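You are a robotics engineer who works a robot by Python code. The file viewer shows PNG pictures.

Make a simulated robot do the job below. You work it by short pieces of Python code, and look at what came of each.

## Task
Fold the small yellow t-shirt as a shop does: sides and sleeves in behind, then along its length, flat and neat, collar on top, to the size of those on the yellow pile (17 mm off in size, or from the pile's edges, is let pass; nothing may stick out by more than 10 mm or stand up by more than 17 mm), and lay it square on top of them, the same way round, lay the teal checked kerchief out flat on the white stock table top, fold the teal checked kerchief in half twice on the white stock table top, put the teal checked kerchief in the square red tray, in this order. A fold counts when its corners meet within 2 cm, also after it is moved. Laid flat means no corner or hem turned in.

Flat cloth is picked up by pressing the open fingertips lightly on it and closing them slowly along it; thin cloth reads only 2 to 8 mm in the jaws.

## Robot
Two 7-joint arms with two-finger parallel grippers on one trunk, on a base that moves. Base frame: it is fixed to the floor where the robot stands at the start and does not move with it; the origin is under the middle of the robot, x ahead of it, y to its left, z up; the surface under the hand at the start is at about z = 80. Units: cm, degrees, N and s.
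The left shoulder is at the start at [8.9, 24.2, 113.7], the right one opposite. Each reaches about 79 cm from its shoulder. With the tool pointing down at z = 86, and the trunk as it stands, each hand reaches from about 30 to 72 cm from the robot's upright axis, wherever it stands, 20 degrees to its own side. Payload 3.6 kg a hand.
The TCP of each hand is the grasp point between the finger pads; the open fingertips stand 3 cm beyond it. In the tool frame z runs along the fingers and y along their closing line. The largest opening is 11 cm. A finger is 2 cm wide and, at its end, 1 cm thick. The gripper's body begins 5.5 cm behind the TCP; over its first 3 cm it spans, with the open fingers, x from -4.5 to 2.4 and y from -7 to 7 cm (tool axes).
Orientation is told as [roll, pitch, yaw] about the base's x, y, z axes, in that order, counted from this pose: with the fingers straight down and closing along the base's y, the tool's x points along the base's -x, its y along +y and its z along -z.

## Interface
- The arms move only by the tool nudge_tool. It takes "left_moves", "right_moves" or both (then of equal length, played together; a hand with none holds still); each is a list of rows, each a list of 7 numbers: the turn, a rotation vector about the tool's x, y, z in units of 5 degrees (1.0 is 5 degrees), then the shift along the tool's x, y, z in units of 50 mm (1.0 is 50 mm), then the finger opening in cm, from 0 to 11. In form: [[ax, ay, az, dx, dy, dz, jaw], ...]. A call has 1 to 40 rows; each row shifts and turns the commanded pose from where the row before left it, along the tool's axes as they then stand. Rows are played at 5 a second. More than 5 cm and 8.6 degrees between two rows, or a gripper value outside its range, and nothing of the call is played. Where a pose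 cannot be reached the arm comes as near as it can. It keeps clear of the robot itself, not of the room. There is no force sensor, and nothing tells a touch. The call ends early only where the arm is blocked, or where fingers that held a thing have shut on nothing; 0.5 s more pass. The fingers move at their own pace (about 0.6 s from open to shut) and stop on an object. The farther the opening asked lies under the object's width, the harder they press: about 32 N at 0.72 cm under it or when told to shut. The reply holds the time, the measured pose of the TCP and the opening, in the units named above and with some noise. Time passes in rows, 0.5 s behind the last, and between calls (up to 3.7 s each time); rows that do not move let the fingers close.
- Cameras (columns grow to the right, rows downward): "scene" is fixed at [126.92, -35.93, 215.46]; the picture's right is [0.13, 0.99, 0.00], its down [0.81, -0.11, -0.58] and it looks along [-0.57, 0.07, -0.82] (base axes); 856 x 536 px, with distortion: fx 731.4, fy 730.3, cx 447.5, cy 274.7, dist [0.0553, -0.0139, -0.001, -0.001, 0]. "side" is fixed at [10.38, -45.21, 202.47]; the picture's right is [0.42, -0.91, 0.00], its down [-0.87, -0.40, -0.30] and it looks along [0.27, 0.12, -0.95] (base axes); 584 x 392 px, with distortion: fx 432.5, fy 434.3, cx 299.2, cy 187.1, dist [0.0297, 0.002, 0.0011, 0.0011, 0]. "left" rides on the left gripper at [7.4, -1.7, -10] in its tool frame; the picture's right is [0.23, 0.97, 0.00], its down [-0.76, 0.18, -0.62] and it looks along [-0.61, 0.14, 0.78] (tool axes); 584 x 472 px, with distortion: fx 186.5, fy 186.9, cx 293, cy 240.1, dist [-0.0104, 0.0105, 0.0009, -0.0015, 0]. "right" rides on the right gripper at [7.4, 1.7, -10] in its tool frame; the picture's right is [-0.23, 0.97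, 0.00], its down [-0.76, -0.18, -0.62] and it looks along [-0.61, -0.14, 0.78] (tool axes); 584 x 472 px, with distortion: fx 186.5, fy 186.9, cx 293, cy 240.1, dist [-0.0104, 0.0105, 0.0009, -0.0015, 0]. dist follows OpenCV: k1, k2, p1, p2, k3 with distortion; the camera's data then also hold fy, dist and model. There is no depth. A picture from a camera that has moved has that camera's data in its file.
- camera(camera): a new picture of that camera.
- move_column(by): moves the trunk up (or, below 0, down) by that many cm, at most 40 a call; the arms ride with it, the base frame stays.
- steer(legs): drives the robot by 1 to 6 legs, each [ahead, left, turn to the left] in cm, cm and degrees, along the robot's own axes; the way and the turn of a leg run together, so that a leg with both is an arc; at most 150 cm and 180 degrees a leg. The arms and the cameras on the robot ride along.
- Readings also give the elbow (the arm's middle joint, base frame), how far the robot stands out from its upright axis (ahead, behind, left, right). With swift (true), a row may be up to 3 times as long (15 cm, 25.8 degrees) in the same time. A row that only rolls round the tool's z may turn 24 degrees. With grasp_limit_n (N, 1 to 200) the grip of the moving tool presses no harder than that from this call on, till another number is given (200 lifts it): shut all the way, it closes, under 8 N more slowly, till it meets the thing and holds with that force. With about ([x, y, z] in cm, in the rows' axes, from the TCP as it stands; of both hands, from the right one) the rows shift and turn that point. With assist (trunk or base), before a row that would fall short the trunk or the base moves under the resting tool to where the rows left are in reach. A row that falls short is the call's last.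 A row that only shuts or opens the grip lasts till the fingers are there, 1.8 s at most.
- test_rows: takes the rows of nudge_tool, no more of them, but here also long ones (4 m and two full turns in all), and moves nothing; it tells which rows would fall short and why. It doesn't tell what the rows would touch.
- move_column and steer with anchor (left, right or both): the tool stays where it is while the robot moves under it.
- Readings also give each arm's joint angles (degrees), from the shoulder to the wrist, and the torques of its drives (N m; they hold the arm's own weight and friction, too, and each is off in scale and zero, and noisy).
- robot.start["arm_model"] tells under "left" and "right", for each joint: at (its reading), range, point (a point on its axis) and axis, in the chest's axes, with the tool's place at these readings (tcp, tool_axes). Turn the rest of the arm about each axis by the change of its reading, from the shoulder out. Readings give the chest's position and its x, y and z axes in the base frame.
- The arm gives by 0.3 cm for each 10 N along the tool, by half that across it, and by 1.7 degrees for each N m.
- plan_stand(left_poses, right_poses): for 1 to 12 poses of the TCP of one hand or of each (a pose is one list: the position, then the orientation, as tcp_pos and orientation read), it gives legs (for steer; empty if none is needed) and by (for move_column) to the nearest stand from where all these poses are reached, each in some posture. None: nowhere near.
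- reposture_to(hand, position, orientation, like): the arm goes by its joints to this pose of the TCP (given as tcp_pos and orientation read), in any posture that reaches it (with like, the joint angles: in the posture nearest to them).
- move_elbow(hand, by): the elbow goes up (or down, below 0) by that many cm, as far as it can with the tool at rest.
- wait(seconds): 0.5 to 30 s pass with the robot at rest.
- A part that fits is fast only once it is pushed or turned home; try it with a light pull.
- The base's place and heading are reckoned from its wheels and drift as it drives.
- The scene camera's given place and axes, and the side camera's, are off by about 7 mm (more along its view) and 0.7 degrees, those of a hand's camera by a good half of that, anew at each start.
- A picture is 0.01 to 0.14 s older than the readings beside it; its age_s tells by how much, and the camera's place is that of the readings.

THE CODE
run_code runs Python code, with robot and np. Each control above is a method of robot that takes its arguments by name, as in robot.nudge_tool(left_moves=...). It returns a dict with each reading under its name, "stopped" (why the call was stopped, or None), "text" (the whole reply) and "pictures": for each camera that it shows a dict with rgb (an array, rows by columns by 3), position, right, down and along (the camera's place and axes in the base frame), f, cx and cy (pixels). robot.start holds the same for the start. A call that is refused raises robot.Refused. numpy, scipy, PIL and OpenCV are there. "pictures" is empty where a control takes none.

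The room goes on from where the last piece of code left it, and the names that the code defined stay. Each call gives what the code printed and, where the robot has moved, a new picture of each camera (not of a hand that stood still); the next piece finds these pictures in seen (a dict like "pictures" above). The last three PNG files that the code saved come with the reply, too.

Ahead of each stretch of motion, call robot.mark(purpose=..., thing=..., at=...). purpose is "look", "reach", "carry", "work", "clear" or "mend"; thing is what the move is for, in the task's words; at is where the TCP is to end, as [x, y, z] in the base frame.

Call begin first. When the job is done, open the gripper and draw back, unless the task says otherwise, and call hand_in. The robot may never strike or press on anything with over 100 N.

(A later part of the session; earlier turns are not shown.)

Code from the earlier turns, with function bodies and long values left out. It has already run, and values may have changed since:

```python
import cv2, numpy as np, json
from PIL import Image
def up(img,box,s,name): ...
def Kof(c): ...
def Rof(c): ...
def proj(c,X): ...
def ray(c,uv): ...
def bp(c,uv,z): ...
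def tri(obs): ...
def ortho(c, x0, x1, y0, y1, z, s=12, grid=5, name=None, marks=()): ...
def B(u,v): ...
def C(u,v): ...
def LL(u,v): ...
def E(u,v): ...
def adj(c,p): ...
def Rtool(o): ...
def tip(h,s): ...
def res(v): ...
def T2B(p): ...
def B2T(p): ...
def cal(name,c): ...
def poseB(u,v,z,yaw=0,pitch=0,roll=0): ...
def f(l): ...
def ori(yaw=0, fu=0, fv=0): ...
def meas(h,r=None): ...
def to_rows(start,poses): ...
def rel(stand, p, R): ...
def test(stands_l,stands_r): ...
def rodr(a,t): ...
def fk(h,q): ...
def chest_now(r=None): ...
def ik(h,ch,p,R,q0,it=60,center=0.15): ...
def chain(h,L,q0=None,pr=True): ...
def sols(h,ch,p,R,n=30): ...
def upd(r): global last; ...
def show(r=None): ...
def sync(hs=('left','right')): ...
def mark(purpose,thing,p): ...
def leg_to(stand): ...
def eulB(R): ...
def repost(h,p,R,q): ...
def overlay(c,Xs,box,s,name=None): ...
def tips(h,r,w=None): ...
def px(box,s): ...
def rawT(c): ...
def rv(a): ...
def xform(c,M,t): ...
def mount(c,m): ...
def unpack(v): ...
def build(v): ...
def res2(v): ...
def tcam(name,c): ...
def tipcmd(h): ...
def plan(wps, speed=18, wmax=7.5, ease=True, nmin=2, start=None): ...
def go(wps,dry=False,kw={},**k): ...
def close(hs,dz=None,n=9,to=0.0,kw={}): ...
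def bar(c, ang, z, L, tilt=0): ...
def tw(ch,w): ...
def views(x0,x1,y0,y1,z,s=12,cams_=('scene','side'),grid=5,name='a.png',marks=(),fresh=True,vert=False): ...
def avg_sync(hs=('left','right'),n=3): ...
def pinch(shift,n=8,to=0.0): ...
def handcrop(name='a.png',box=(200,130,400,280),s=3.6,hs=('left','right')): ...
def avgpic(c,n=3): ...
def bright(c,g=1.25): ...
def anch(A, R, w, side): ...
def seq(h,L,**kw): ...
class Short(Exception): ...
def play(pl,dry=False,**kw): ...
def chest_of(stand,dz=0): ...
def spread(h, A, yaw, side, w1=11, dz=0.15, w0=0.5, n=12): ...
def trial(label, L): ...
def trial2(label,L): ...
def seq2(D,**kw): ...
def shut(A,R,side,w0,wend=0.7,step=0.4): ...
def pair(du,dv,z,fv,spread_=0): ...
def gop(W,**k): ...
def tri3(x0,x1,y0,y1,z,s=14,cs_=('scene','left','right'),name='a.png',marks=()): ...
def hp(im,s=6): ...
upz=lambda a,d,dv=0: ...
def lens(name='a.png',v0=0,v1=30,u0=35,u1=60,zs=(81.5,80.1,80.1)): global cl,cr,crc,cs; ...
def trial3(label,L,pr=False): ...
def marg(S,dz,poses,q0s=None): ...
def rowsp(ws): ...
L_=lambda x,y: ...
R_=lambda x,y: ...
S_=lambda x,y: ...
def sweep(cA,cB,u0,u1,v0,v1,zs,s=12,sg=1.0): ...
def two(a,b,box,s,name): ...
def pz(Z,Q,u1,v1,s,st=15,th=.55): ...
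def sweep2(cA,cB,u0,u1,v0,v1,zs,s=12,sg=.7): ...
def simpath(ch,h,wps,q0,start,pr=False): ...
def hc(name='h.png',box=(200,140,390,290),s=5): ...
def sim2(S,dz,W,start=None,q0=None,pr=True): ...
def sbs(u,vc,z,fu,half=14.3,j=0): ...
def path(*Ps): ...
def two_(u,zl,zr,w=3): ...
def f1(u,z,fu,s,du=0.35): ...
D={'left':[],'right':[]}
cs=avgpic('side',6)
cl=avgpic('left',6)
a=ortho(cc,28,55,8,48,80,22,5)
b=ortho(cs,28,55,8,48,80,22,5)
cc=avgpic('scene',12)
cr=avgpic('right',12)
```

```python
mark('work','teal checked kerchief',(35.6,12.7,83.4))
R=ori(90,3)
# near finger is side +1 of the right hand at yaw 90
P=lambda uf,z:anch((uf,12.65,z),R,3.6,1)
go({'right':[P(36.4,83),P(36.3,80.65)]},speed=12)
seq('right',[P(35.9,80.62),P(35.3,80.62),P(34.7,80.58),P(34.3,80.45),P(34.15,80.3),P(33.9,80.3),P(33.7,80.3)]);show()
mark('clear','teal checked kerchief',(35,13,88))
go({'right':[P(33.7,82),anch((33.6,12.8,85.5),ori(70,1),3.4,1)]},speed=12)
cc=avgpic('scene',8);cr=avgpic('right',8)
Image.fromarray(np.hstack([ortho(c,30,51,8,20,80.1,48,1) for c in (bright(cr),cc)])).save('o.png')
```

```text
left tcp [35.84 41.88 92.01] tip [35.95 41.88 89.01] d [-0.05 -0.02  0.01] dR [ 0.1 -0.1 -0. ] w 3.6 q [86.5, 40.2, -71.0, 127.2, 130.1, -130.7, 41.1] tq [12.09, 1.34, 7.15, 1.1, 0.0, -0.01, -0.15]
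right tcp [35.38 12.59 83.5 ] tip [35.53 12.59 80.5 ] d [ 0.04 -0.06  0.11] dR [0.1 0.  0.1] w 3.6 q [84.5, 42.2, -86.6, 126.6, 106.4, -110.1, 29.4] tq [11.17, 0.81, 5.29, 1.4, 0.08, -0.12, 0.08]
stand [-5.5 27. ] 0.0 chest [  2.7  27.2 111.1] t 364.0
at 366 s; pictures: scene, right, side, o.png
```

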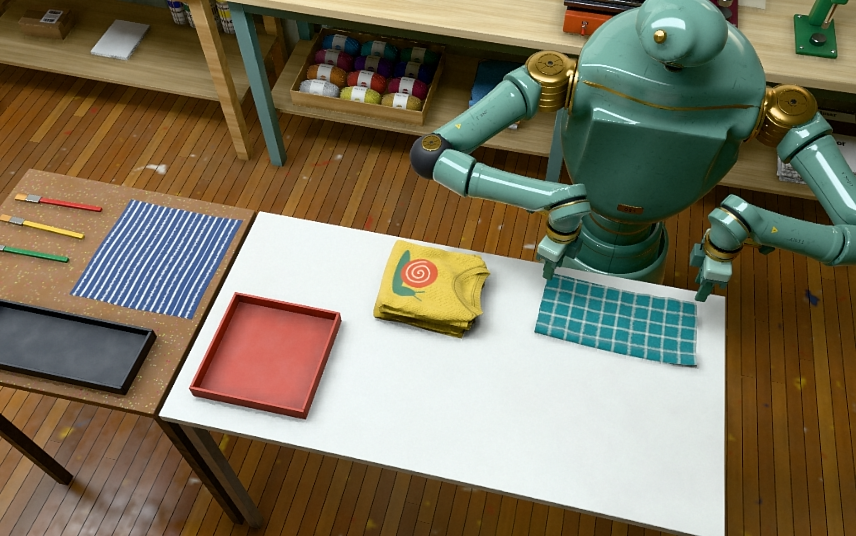

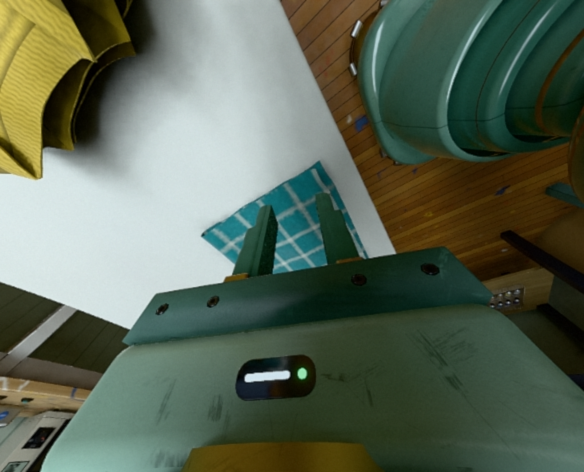

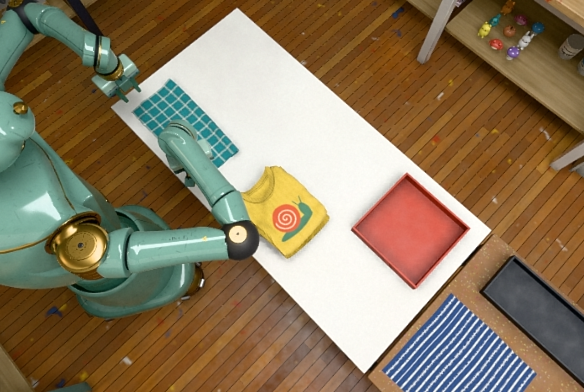

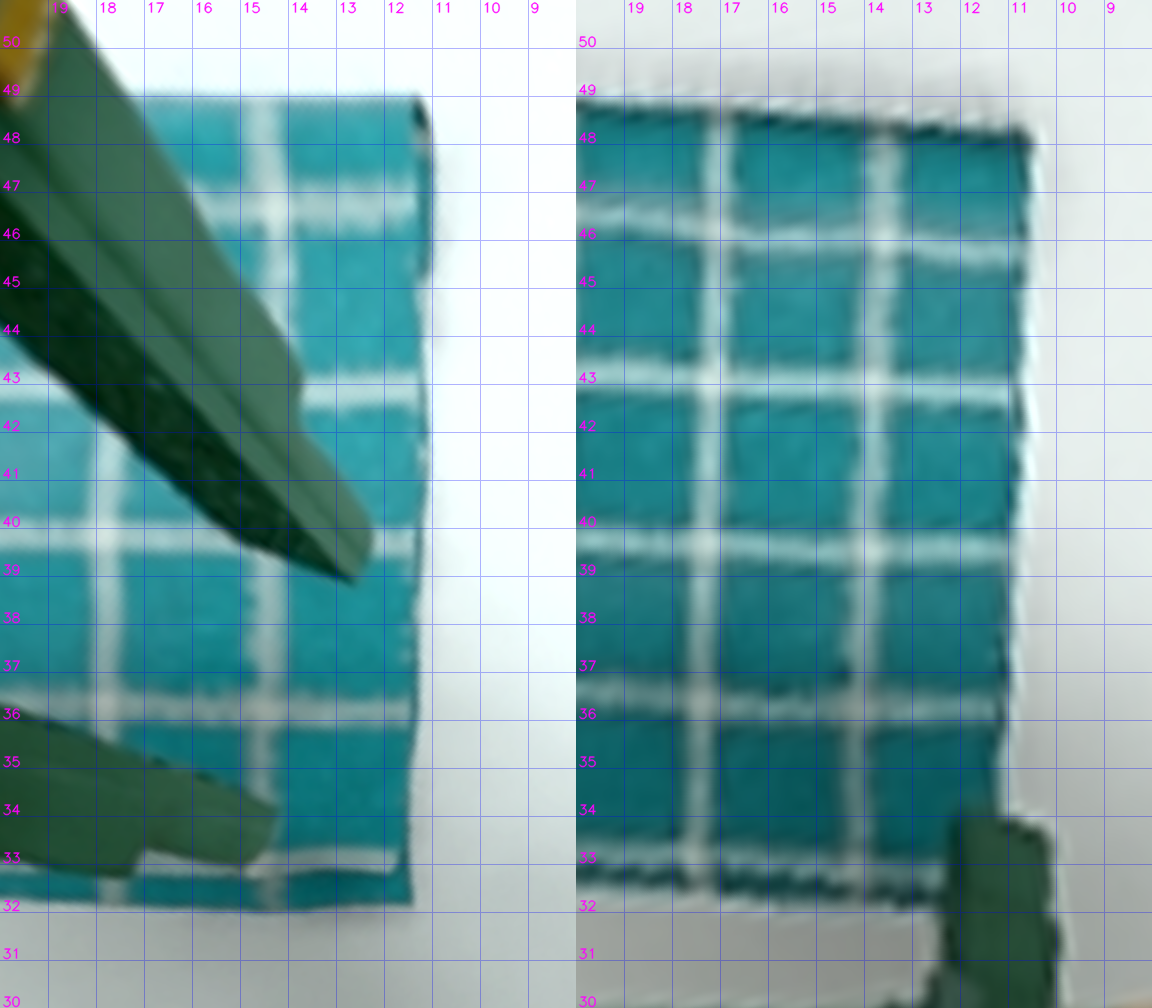

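```python
def nf(v,z,fv,near='right',j=0,un=33.9,uf=46.9):
    if near=='right': return {'right':((un,v,z),ori(0,2,fv),j),'left':((uf,v,z),ori(-180,-2,fv),j)}
    return {'left':((un,v,z),ori(0,2,fv),j),'right':((uf,v,z),ori(180,-2,fv),j)}
Q0={'near':[95,25,-88,110,115,-112,100],'far':[90,20,-80,85,115,-112,-64]}
def chk(S,dz,Ps,near):
    ch=chest_of(S,dz);o={}
    for h in('left','right'):
        r_=[]
        for P in Ps:
            _,p,R=tw(ch,P[h]);q,e,mg,el=ik(h,ch,p,R,Q0['near' if h==near else 'far'],it=30)
            r_.append((min(mg,q[3]-25) if e<.25 else -10*e))
        o[h]=r_
    return o
res_=[]
for near,(va,vb,fv) in (('right',(12.5,42,-20)),('left',(12.5,42,-20)),('right',(42.5,13,20)),('left',(42.5,13,20))):
    best=[]
    for su in(-4,1):
        for sv in (14,20,26,32,38,44):
            for hd in (-25,-12,0,12,25):
                o=chk((su,sv,hd),-2.9,[nf(va,80,0,near),nf(vb,81,fv,near)],near)
                best.append((round(min(min(o['left']),min(o['right'])),1),su,sv,hd))
    best.sort(reverse=True);print(near,va,vb,best[:4])
```

```text
right 12.5 42 [(np.float64(1.3), 1, 38, -12), (np.float64(-6.3), 1, 44, -25), (np.float64(-25.6), -4, 44, -25), (np.float64(-45.6), 1, 32, 0)]
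left 12.5 42 [(np.float64(0.0), 1, 32, 0), (np.float64(-19.8), 1, 26, 12), (np.float64(-27.8), -4, 26, 12), (np.float64(-30.7), -4, 14, 25)]
right 42.5 13 [(np.float64(1.4), 1, 38, -25), (np.float64(-14.9), 1, 32, -12), (np.float64(-23.5), -4, 38, -25), (np.float64(-33.9), 1, 14, 12)]
left 42.5 13 [(np.float64(-20.9), 1, 26, 0), (np.float64(-28.9), 1, 32, -12), (np.float64(-32.1), -4, 26, 0), (np.float64(-36.5), 1, 20, 12)]
at 366 s; pictures: none, as the robot has not moved
```

```python
for near in ('right','left'):
    best=[]
    for su in(-4,-1.5,1):
        for sv in (14,18,22,26,30,34):
            for hd in (-15,0,15):
                o=chk((su,sv,hd),-2.9,[nf(12.5,80,0,near),nf(21,88.5,-6,near)],near)
                o2=chk((su,sv+13,hd),-2.9,[nf(42,81,-20,near)],near)
                best.append((round(float(min(min(o['left']),min(o['right']),o2['left'][0],o2['right'][0])),1),su,sv,hd))
    best.sort(reverse=True);print(near,best[:6])
```

```text
right [(12.6, -4, 34, -15), (12.5, -1.5, 34, -15), (12.1, 1, 34, -15), (8.7, -4, 22, 0), (8.2, -1.5, 26, 0), (8.2, -1.5, 14, 15)]
left [(13.9, -1.5, 14, 15), (13.0, 1, 14, 15), (12.2, -4, 14, 15), (11.9, -4, 26, 0), (11.3, -1.5, 26, 0), (9.2, -1.5, 18, 15)]
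at 366 s; pictures: none, as the robot has not moved
```

```python
for S in [(-4,22,0),(-4,24,0),(-2.5,24,0),(-5.5,22,0),(-5.5,20,0),(-4,27,-6),(-4,29,-9)]:
    o=chk(S,-2.9,[nf(12.5,80,0),nf(21,88.5,-6)],'right');o2=chk((S[0],S[1]+13,S[2]),-2.9,[nf(42,81,-20)],'right')
    print(S,{h:np.round(o[h]+o2[h]) for h in o})
ch=chest_of((-4,23,0),-2.9)
for h in ('left','right'):
    for P,c_ in ((nf(12.5,80,0),ch),(nf(42,81,-20),chest_of((-4,36,0),-2.9))):
        _,p,R=tw(c_,P[h]);q,e,mg,el=ik(h,c_,p,R,Q0['near' if h=='right' else 'far']);print(h,q.round(),el.round())
```

```text
(-4, 22, 0) {'left': array([15., 35., 46.]), 'right': array([17., 29.,  9.])}
(-4, 24, 0) {'left': array([10., 32., 47.]), 'right': array([15., 26., 12.])}
(-2.5, 24, 0) {'left': array([12., 33., 43.]), 'right': array([12., 23., 11.])}
(-5.5, 22, 0) {'left': array([13., 34., 50.]), 'right': array([20., 32.,  9.])}
(-5.5, 20, 0) {'left': array([17., 37., 48.]), 'right': array([22., 30.,  6.])}
(-4, 27, -6) {'left': array([14., 36., 42.]), 'right': array([18., 27., 10.])}
(-4, 29, -9) {'left': array([15., 37., 40.]), 'right': array([20., 28., 11.])}
left [  87.  -11.  -84.   60.  110. -110.  -74.] [ 35.  39. 103.]
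left [ 75.  30. -69.  98. 108. -98. -88.] [32. 73. 98.]
right [  90.   34.  -95.  128.  105. -105.  128.] [ 33. -16. 104.]
right [  98.  -12. -103.   88.  130. -121.  143.] [ 36.  21. 108.]
at 366 s; pictures: none, as the robot has not moved
```

```python
mark('reach','teal checked kerchief',(34.1,12.1,83))
upd(robot.steer(legs=[leg_to((-4.5,23,0))]));sync()
go({'left':[((44.5,26,88),ori(-140,-1),3.3),((46.9,11.8,83.2),ori(-180,-1,1.2),3.3)],'right':[((34.2,11.2,84.5),ori(25,1),3.3),((34.1,12.1,83.2),ori(0,1,1.2),3.3)]},speed=20);show()
cc=avgpic('scene',4);cl=avgpic('left',6);cr=avgpic('right',6)
Image.fromarray(np.hstack([ortho(cl,41,52,7,19,80.0,65,1),ortho(bright(cr),29,40,7,19,80.0,65,1)])).save('o.png')
```

```text
left tcp [46.83 11.82 86.14] tip [46.78 11.89 83.14] d [-0.12  0.09 -0.06] dR [-0.   0.  -0.2] w 3.3 q [79.0, -16.6, -62.8, 58.5, 101.2, -133.6, -66.4] tq [13.57, -3.06, 5.7, 4.48, -0.08, 0.05, -0.06]
right tcp [34.03 12.13 86.17] tip [34.08 12.18 83.17] d [-0.01  0.09 -0.03] dR [-0.2  0.1  0. ] w 3.3 q [101.4, 35.8, -99.8, 128.8, 111.0, -97.8, 123.8] tq [12.11, -0.78, 6.24, 0.31, 0.01, -0.07, 0.0]
stand [-4.2 23.5] 0.1 chest [  3.7  23.2 111.1] t 370.2
at 370 s; pictures: scene, right, left, side, o.png
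```

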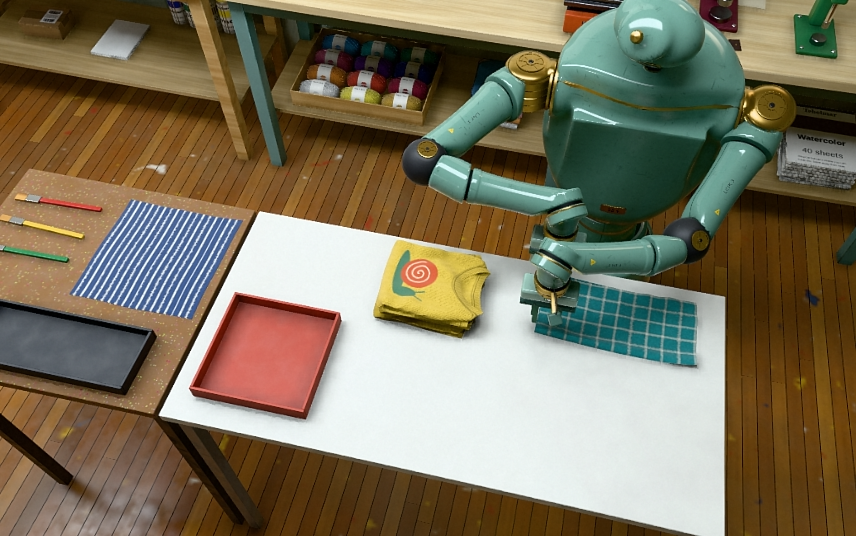

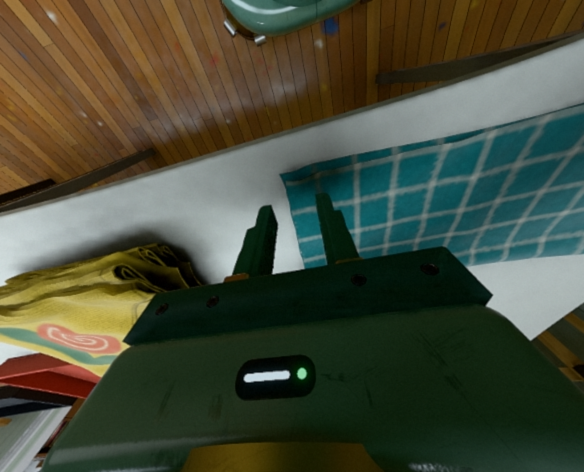

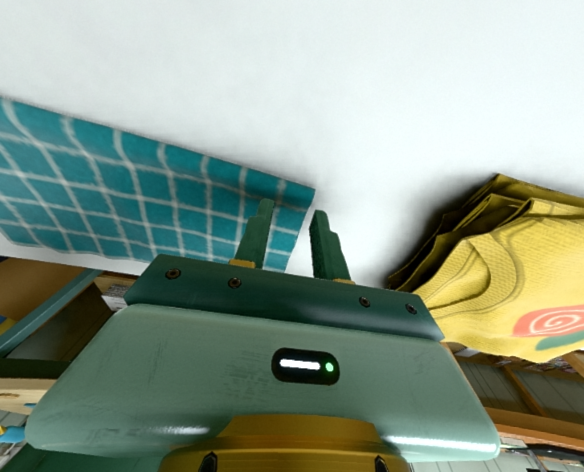

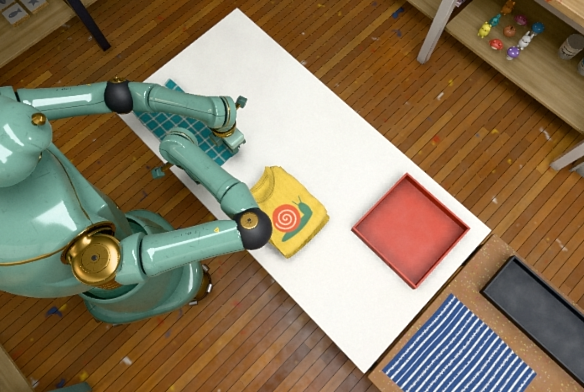

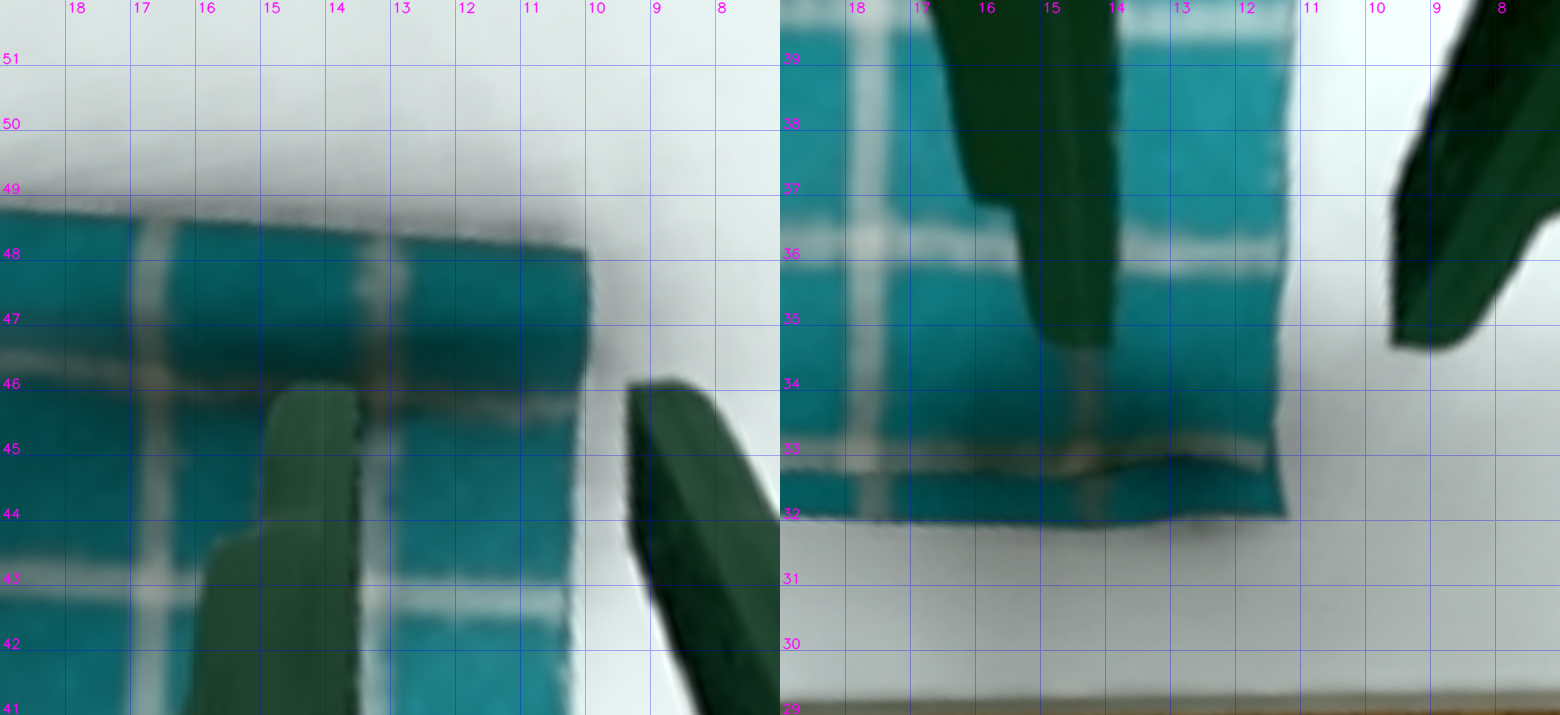

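```python
RLk=ori(-181,-1,1.2);RRk=ori(0,1,1.2)
ALk=np.array([46.8,12.3,79.95]);ARk=np.array([33.9,13.7,80.2])
aL=anch(ALk,RLk,3.3,-1);aR=anch(ARk,RRk,3.3,1)
go({'left':[upz(aL,1.3),aL],'right':[upz(aR,1.3),aR]},speed=7);show()
cl=avgpic('left',3);cr=avgpic('right',3);hc()
```

```text
left tcp [46.75 10.63 83.05] tip [46.7  10.69 80.05] d [-0.07  0.04  0.14] dR [ 0.1  0.1 -0.1] w 3.3 q [76.5, -19.5, -63.5, 52.3, 93.2, -126.2, -74.5] tq [12.14, -3.4, 3.93, 3.05, -0.08, 0.19, -0.17]
right tcp [33.82 12.05 83.33] tip [33.87 12.11 80.33] d [-0.03  0.06  0.17] dR [-0. -0.  0.] w 3.3 q [96.0, 36.0, -100.4, 127.8, 105.1, -97.2, 123.1] tq [10.67, -0.08, 5.15, 0.59, 0.08, 0.12, 0.01]
stand [-4.2 23.5] 0.1 chest [  3.6  23.2 111.1] t 371.4
at 371 s; pictures: scene, right, left, side, h.png
```

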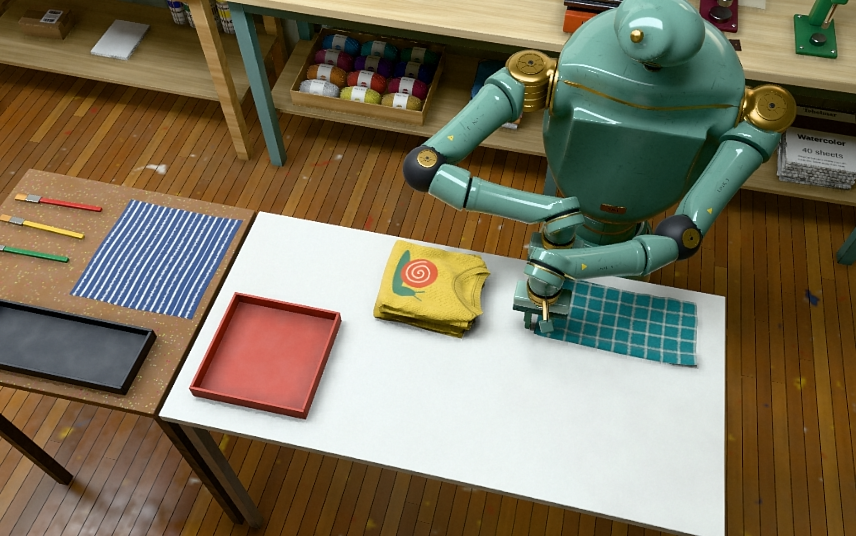

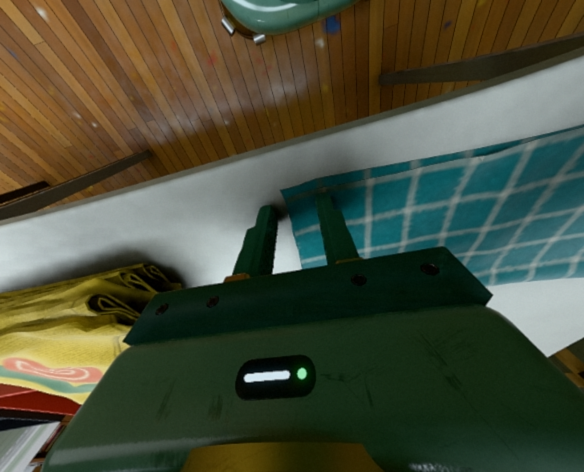

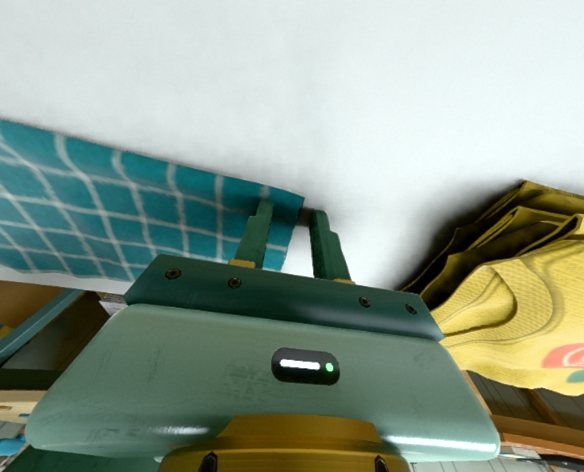

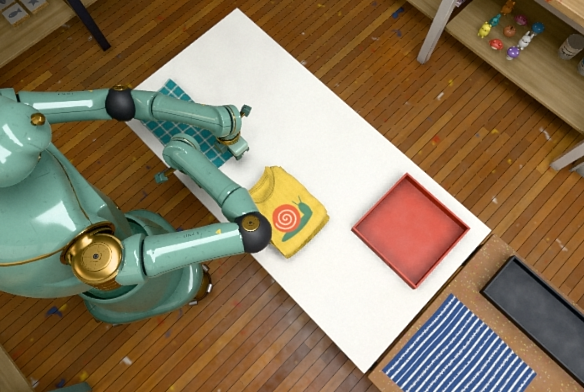

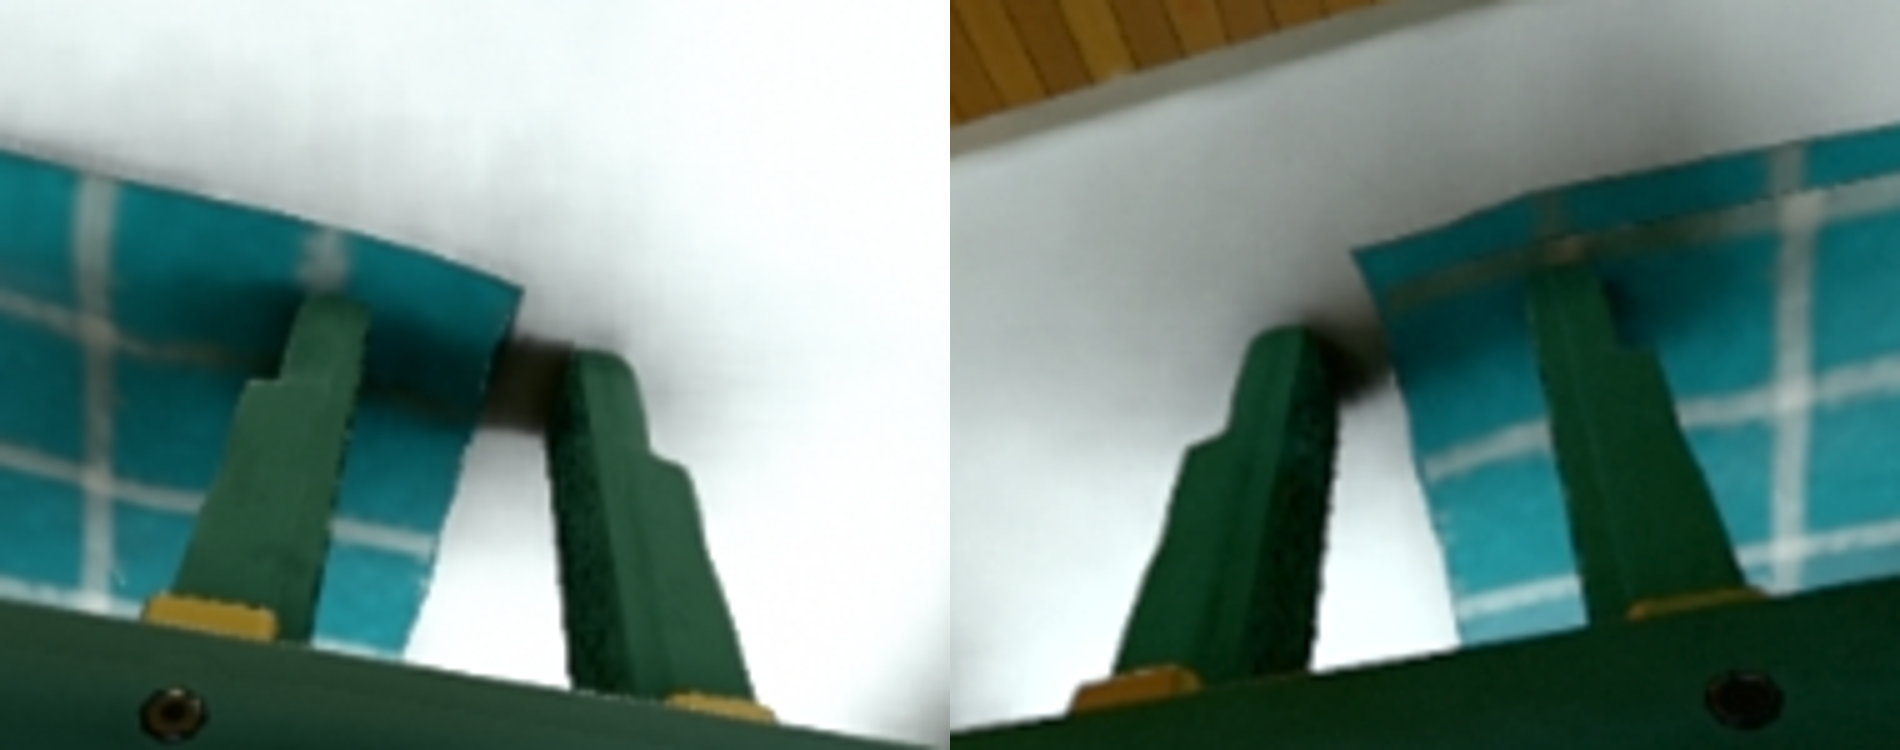

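```python
ALk[2]=79.89;ARk[2]=80.16
seq2({'left':shut(ALk,RLk,-1,3.3),'right':shut(ARk,RRk,1,3.3)});show()
cl=avgpic('left',3);cr=avgpic('right',3);hc(box=(220,160,370,280),s=6)
```

```text
left tcp [46.72 11.77 83.09] tip [46.68 11.83 80.09] d [-0.12 -0.11  0.21] dR [-0.2 -0.2 -0.3] w 0.2 q [75.7, -16.7, -63.6, 56.9, 94.8, -128.1, -72.4] tq [12.62, -0.71, 4.4, 2.99, -0.32, -0.36, -0.12]
right tcp [33.84 13.3  83.32] tip [33.89 13.37 80.32] d [-0.01  0.01  0.17] dR [ 0.1 -0.   0. ] w 0.17 q [96.2, 33.4, -100.4, 126.7, 105.4, -97.2, 124.6] tq [11.07, -1.16, 5.11, 0.83, 0.16, 0.2, 0.05]
stand [-4.2 23.5] 0.0 chest [  3.6  23.2 111.1] t 373.2
at 373 s; pictures: scene, right, left, side, h.png
```

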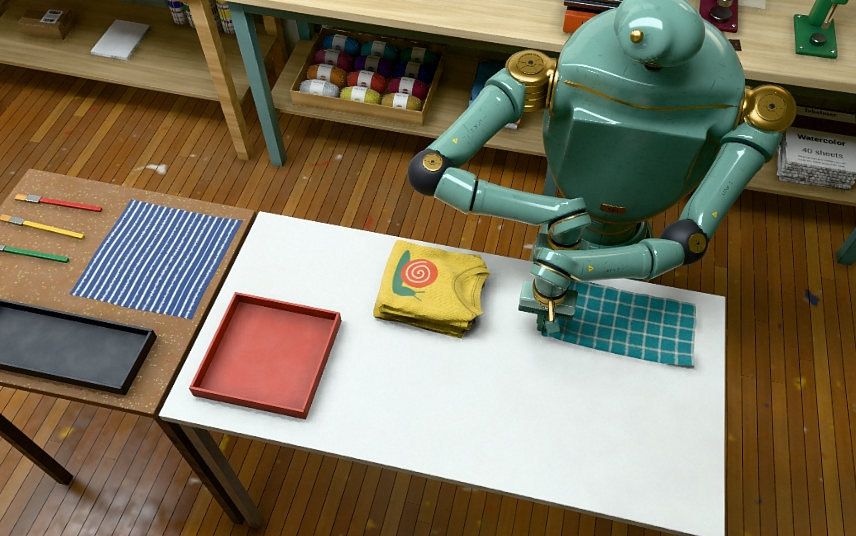

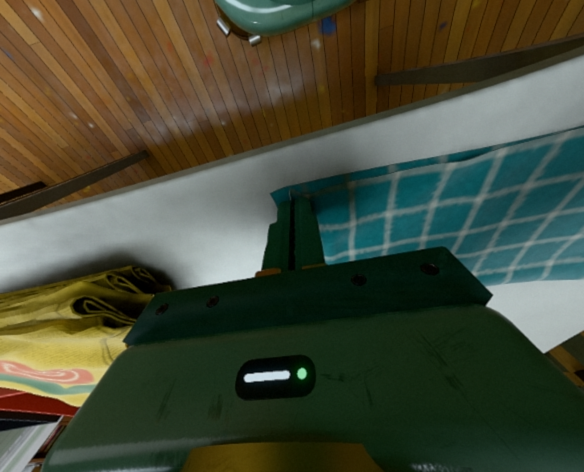

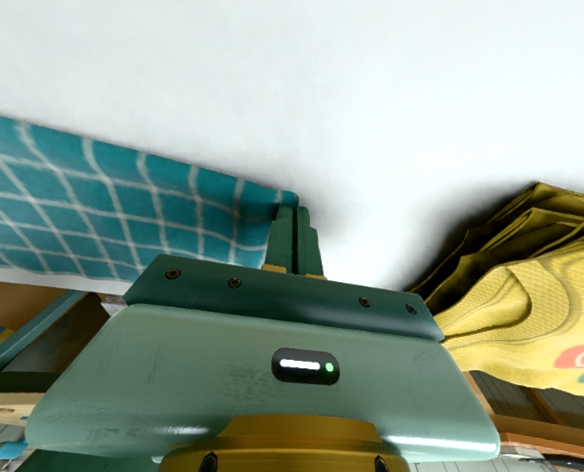

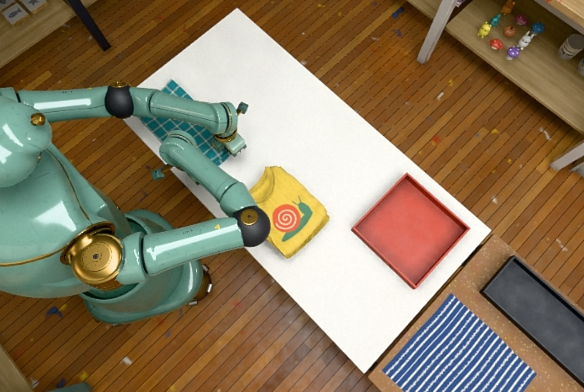

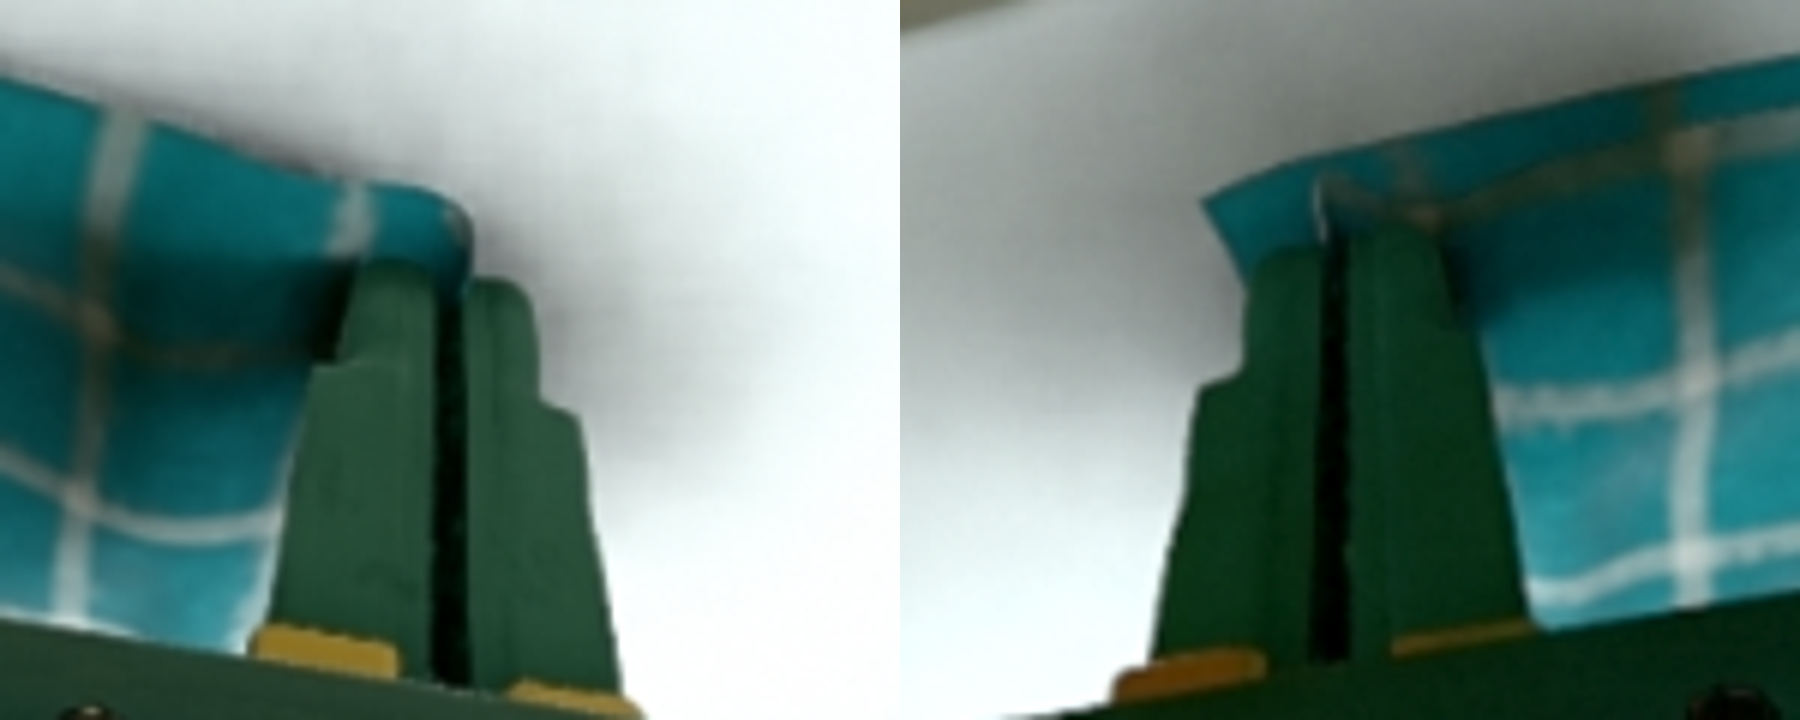

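```python
mark('mend','teal checked kerchief',(33.9,13.4,83.2))
R2=ori(0,1,3.3)
L=[anch(ARk,ori(0,1,f_),w,1) for w,f_ in((1.2,.8),(2.0,.6),(2.8,.8),(3.3,2.2))]+[anch(ARk,R2,3.3,1)]
seq('right',L);show()
cr=avgpic('right',3);hc(box=(220,160,370,280),s=6)
```

```text
left tcp [46.74 11.81 83.09] tip [46.7  11.86 80.09] d [-0.1  -0.08  0.21] dR [-0.2 -0.2 -0.3] w 0.2 q [75.7, -16.7, -63.6, 56.9, 94.8, -128.1, -72.5] tq [12.68, -1.44, 4.24, 2.52, -0.3, -0.17, -0.08]
right tcp [33.86 11.97 83.33] tip [33.92 12.14 80.34] d [0.01 0.09 0.27] dR [-0.  -0.2 -0.2] w 3.27 q [95.0, 37.7, -99.5, 128.5, 103.5, -95.2, 121.5] tq [9.4, -0.21, 4.07, 0.85, 0.26, 0.05, 0.03]
stand [-4.2 23.5] 0.1 chest [  3.6  23.2 111.1] t 374.5
at 374 s; pictures: scene, right, side, h.png
```

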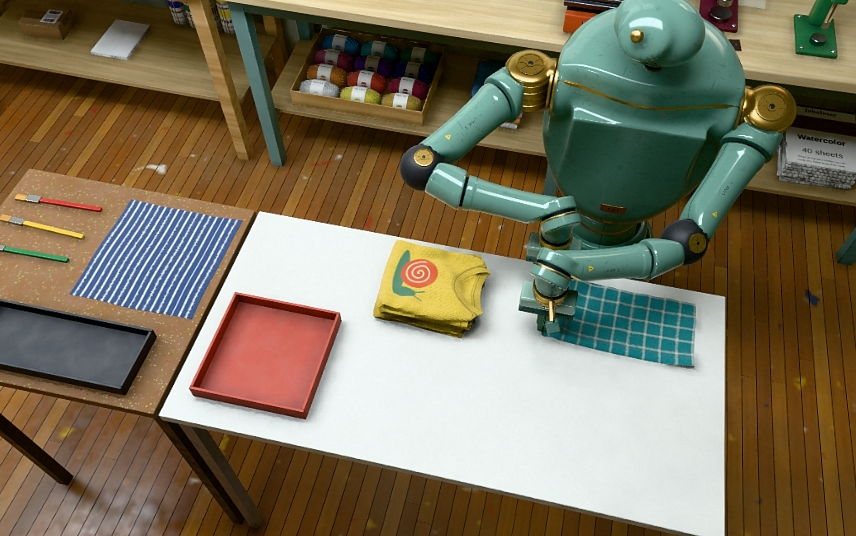

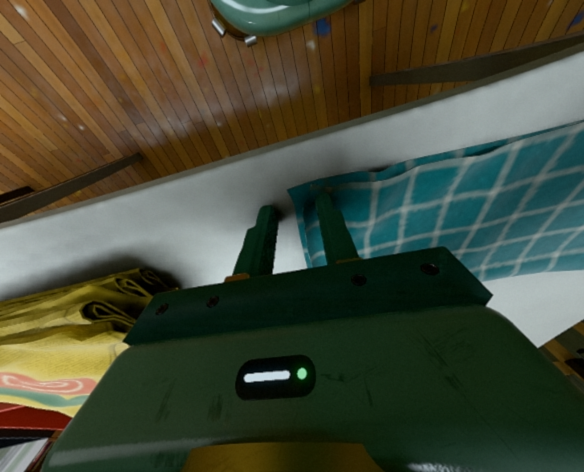

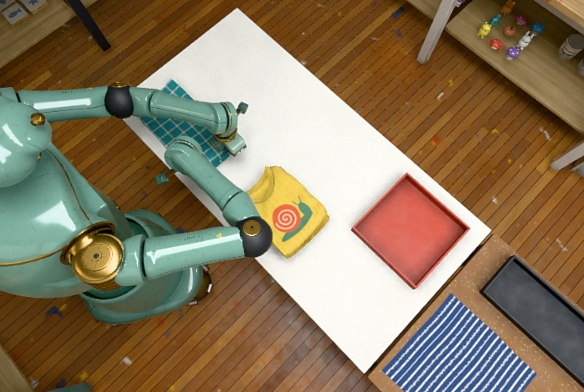

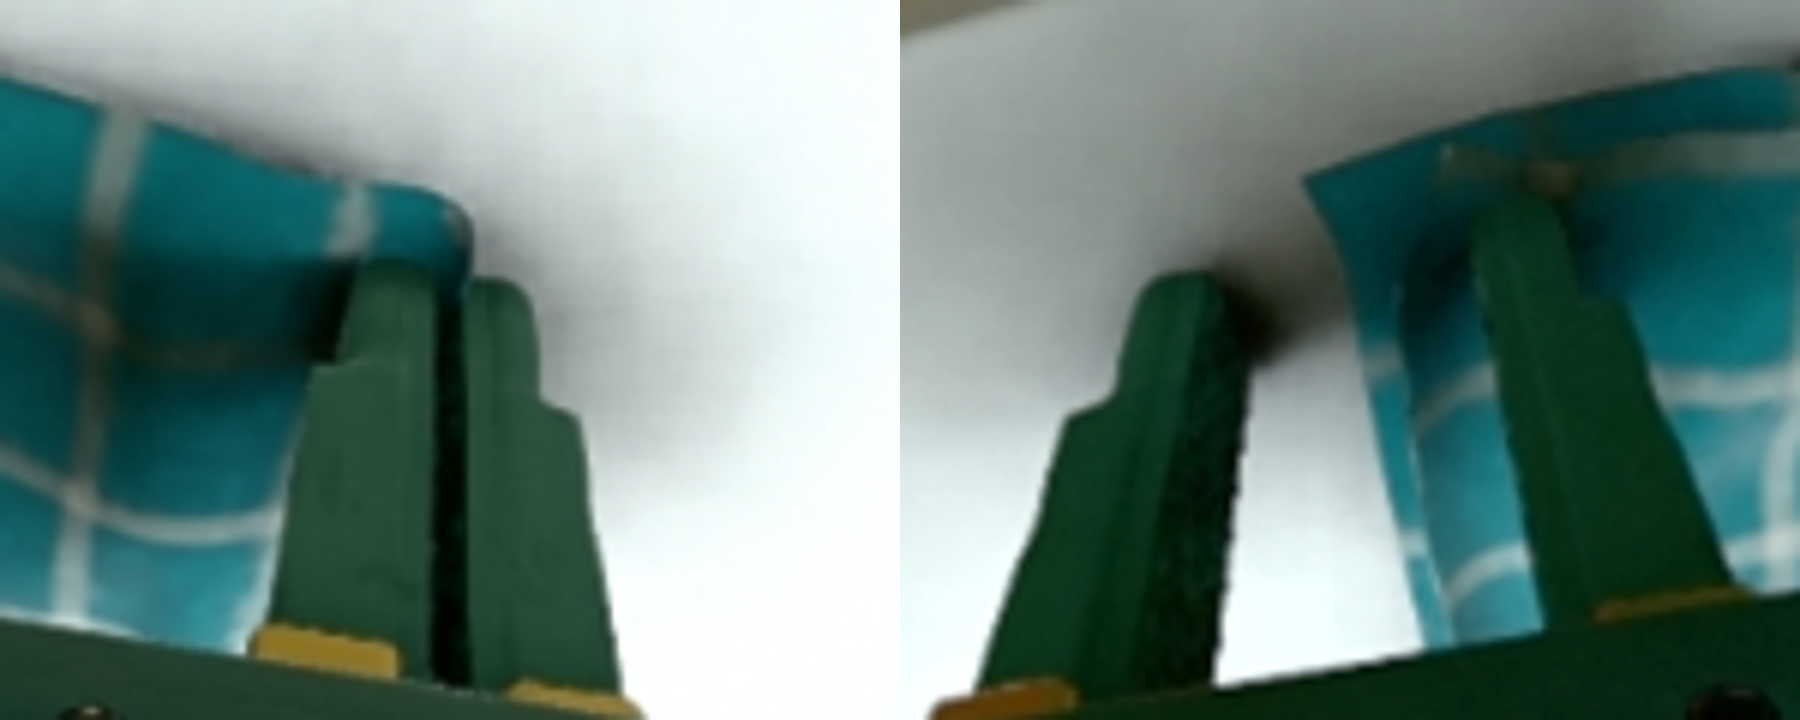

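```python
def scoop(A,yaw,fu,side,sg,w0,dh,step=.35,wend=.75,axis='v'):
    # inner finger fixed at A; the outer one is kept dh lower than it
    L=[]
    for w in list(np.arange(w0,wend+.12,-step))+[wend]:
        th=sg*min(np.degrees(np.arcsin(dh/(w+.7))),7)
        L.append(anch(A,ori(yaw,fu,th) if axis=='v' else ori(yaw,th,fu),w,side))
    L[-1]=L[-1][:2]+(0,)
    return L
ARk=np.array([33.8,14.15,80.16])
L=[anch(ARk+[0,-.2,.04],R2,3.3,1),anch(ARk+[0,0,.02],ori(0,1,2.6),3.3,1)]+scoop(ARk,0,1,1,1,2.95,.145)
seq('right',L);show()
cr=avgpic('right',3);hc(box=(220,160,370,280),s=6)
```

```text
left tcp [46.74 11.81 83.09] tip [46.7  11.87 80.09] d [-0.1  -0.08  0.21] dR [-0.1 -0.2 -0.2] w 0.2 q [75.7, -16.7, -63.6, 56.9, 94.8, -128.2, -72.4] tq [12.25, -2.39, 4.44, 3.17, -0.34, -0.16, -0.13]
right tcp [33.82 13.45 83.33] tip [33.87 13.74 80.34] d [ 0.07 -0.02  0.22] dR [-0.1  0.1 -0.2] w 0.17 q [94.1, 36.3, -98.5, 127.8, 102.6, -93.4, 121.3] tq [9.5, -0.62, 4.61, 0.94, 0.16, 0.32, 0.03]
stand [-4.2 23.5] 0.1 chest [  3.6  23.2 111.1] t 376.6
at 377 s; pictures: scene, right, side, h.png
```

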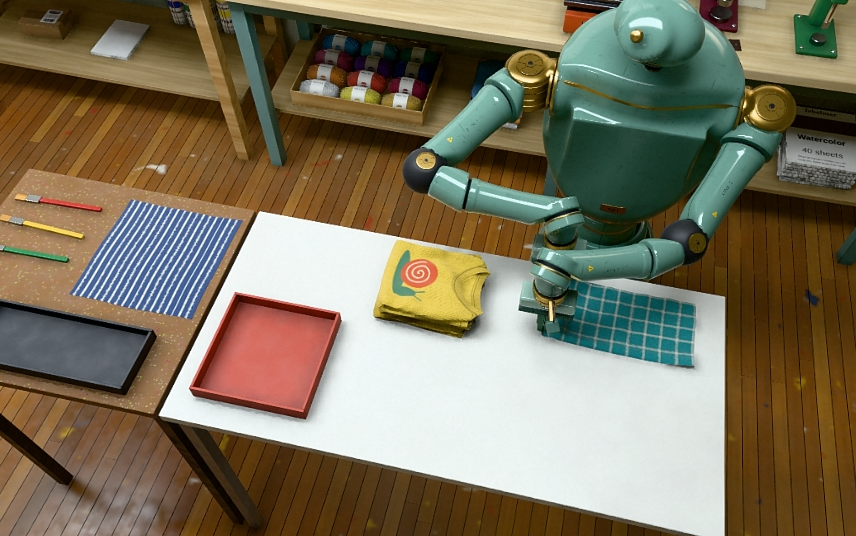

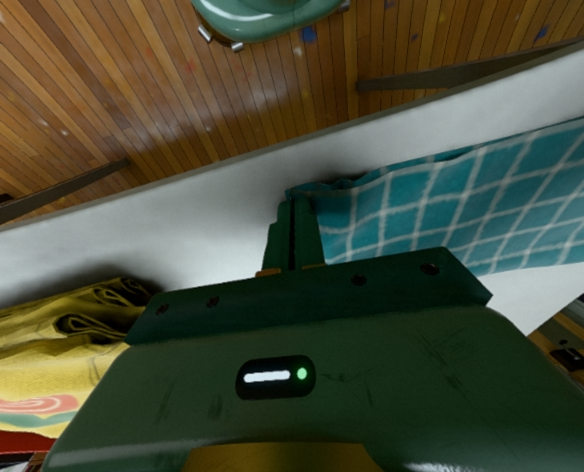

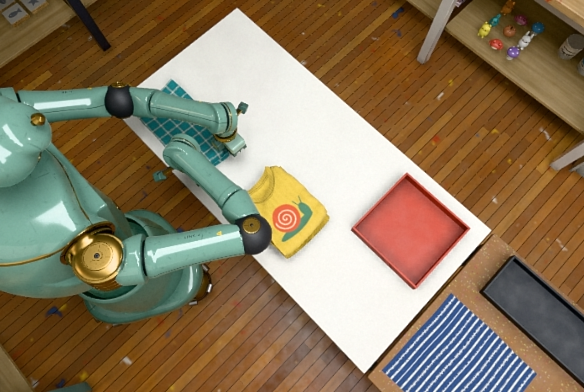

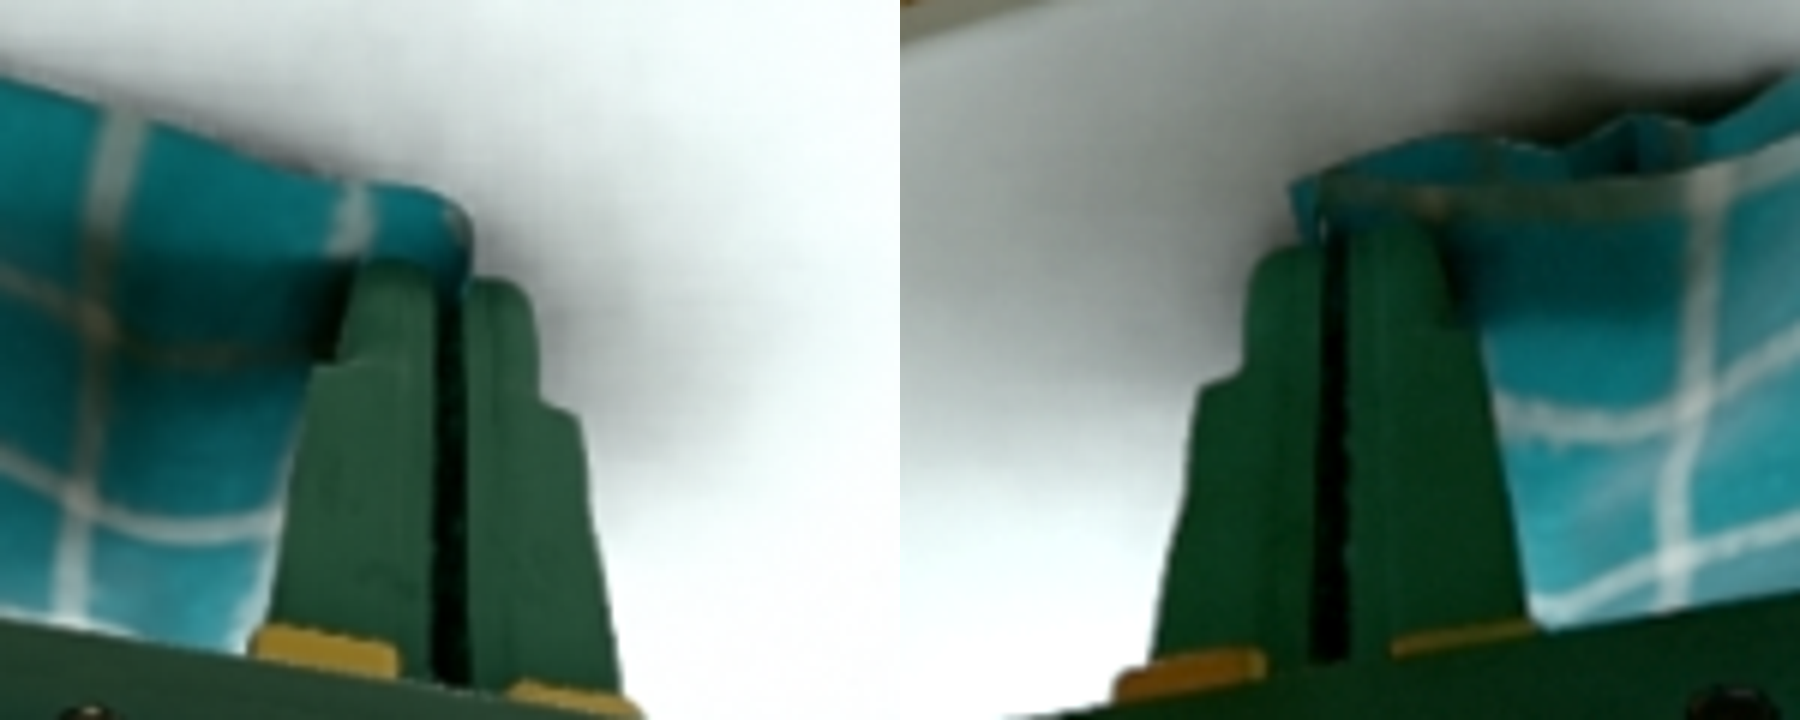

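```python
mark('mend','teal checked kerchief',(33.8,13.0,84.5))
seq('right',[anch((33.8,14.1,80.3),ori(0,1,4),1.3,1),anch((33.8,14.0,80.6),ori(0,1,3),2.4,1),anch((33.8,14.2,81.4),ori(0,1,2),3.6,1),anch((33.8,15.0,82.2),ori(0,1,1.5),4.7,1)]);show()
cr=avgpic('right',6);hc(box=(220,160,370,280),s=6)
ortho(bright(cr,1.6),29,42,7,24,80.0,65,1,'o.png');
```

```text
left tcp [46.76 11.82 83.09] tip [46.72 11.88 80.09] d [-0.09 -0.07  0.21] dR [-0.1 -0.2 -0.2] w 0.2 q [75.7, -16.7, -63.6, 56.9, 94.9, -128.2, -72.4] tq [12.22, -2.2, 3.7, 2.96, -0.22, -0.2, -0.02]
right tcp [33.77 12.58 85.07] tip [33.83 12.67 82.07] d [ 0.03  0.01 -0.07] dR [ 0.2 -0.1 -0.1] w 4.69 q [98.9, 35.3, -99.8, 128.6, 108.1, -97.2, 124.3] tq [11.75, -0.9, 6.26, 0.44, -0.03, 0.0, 0.06]
stand [-4.2 23.5] 0.1 chest [  3.6  23.2 111.1] t 378.4
at 378 s; pictures: scene, right, side, h.png, o.png
```

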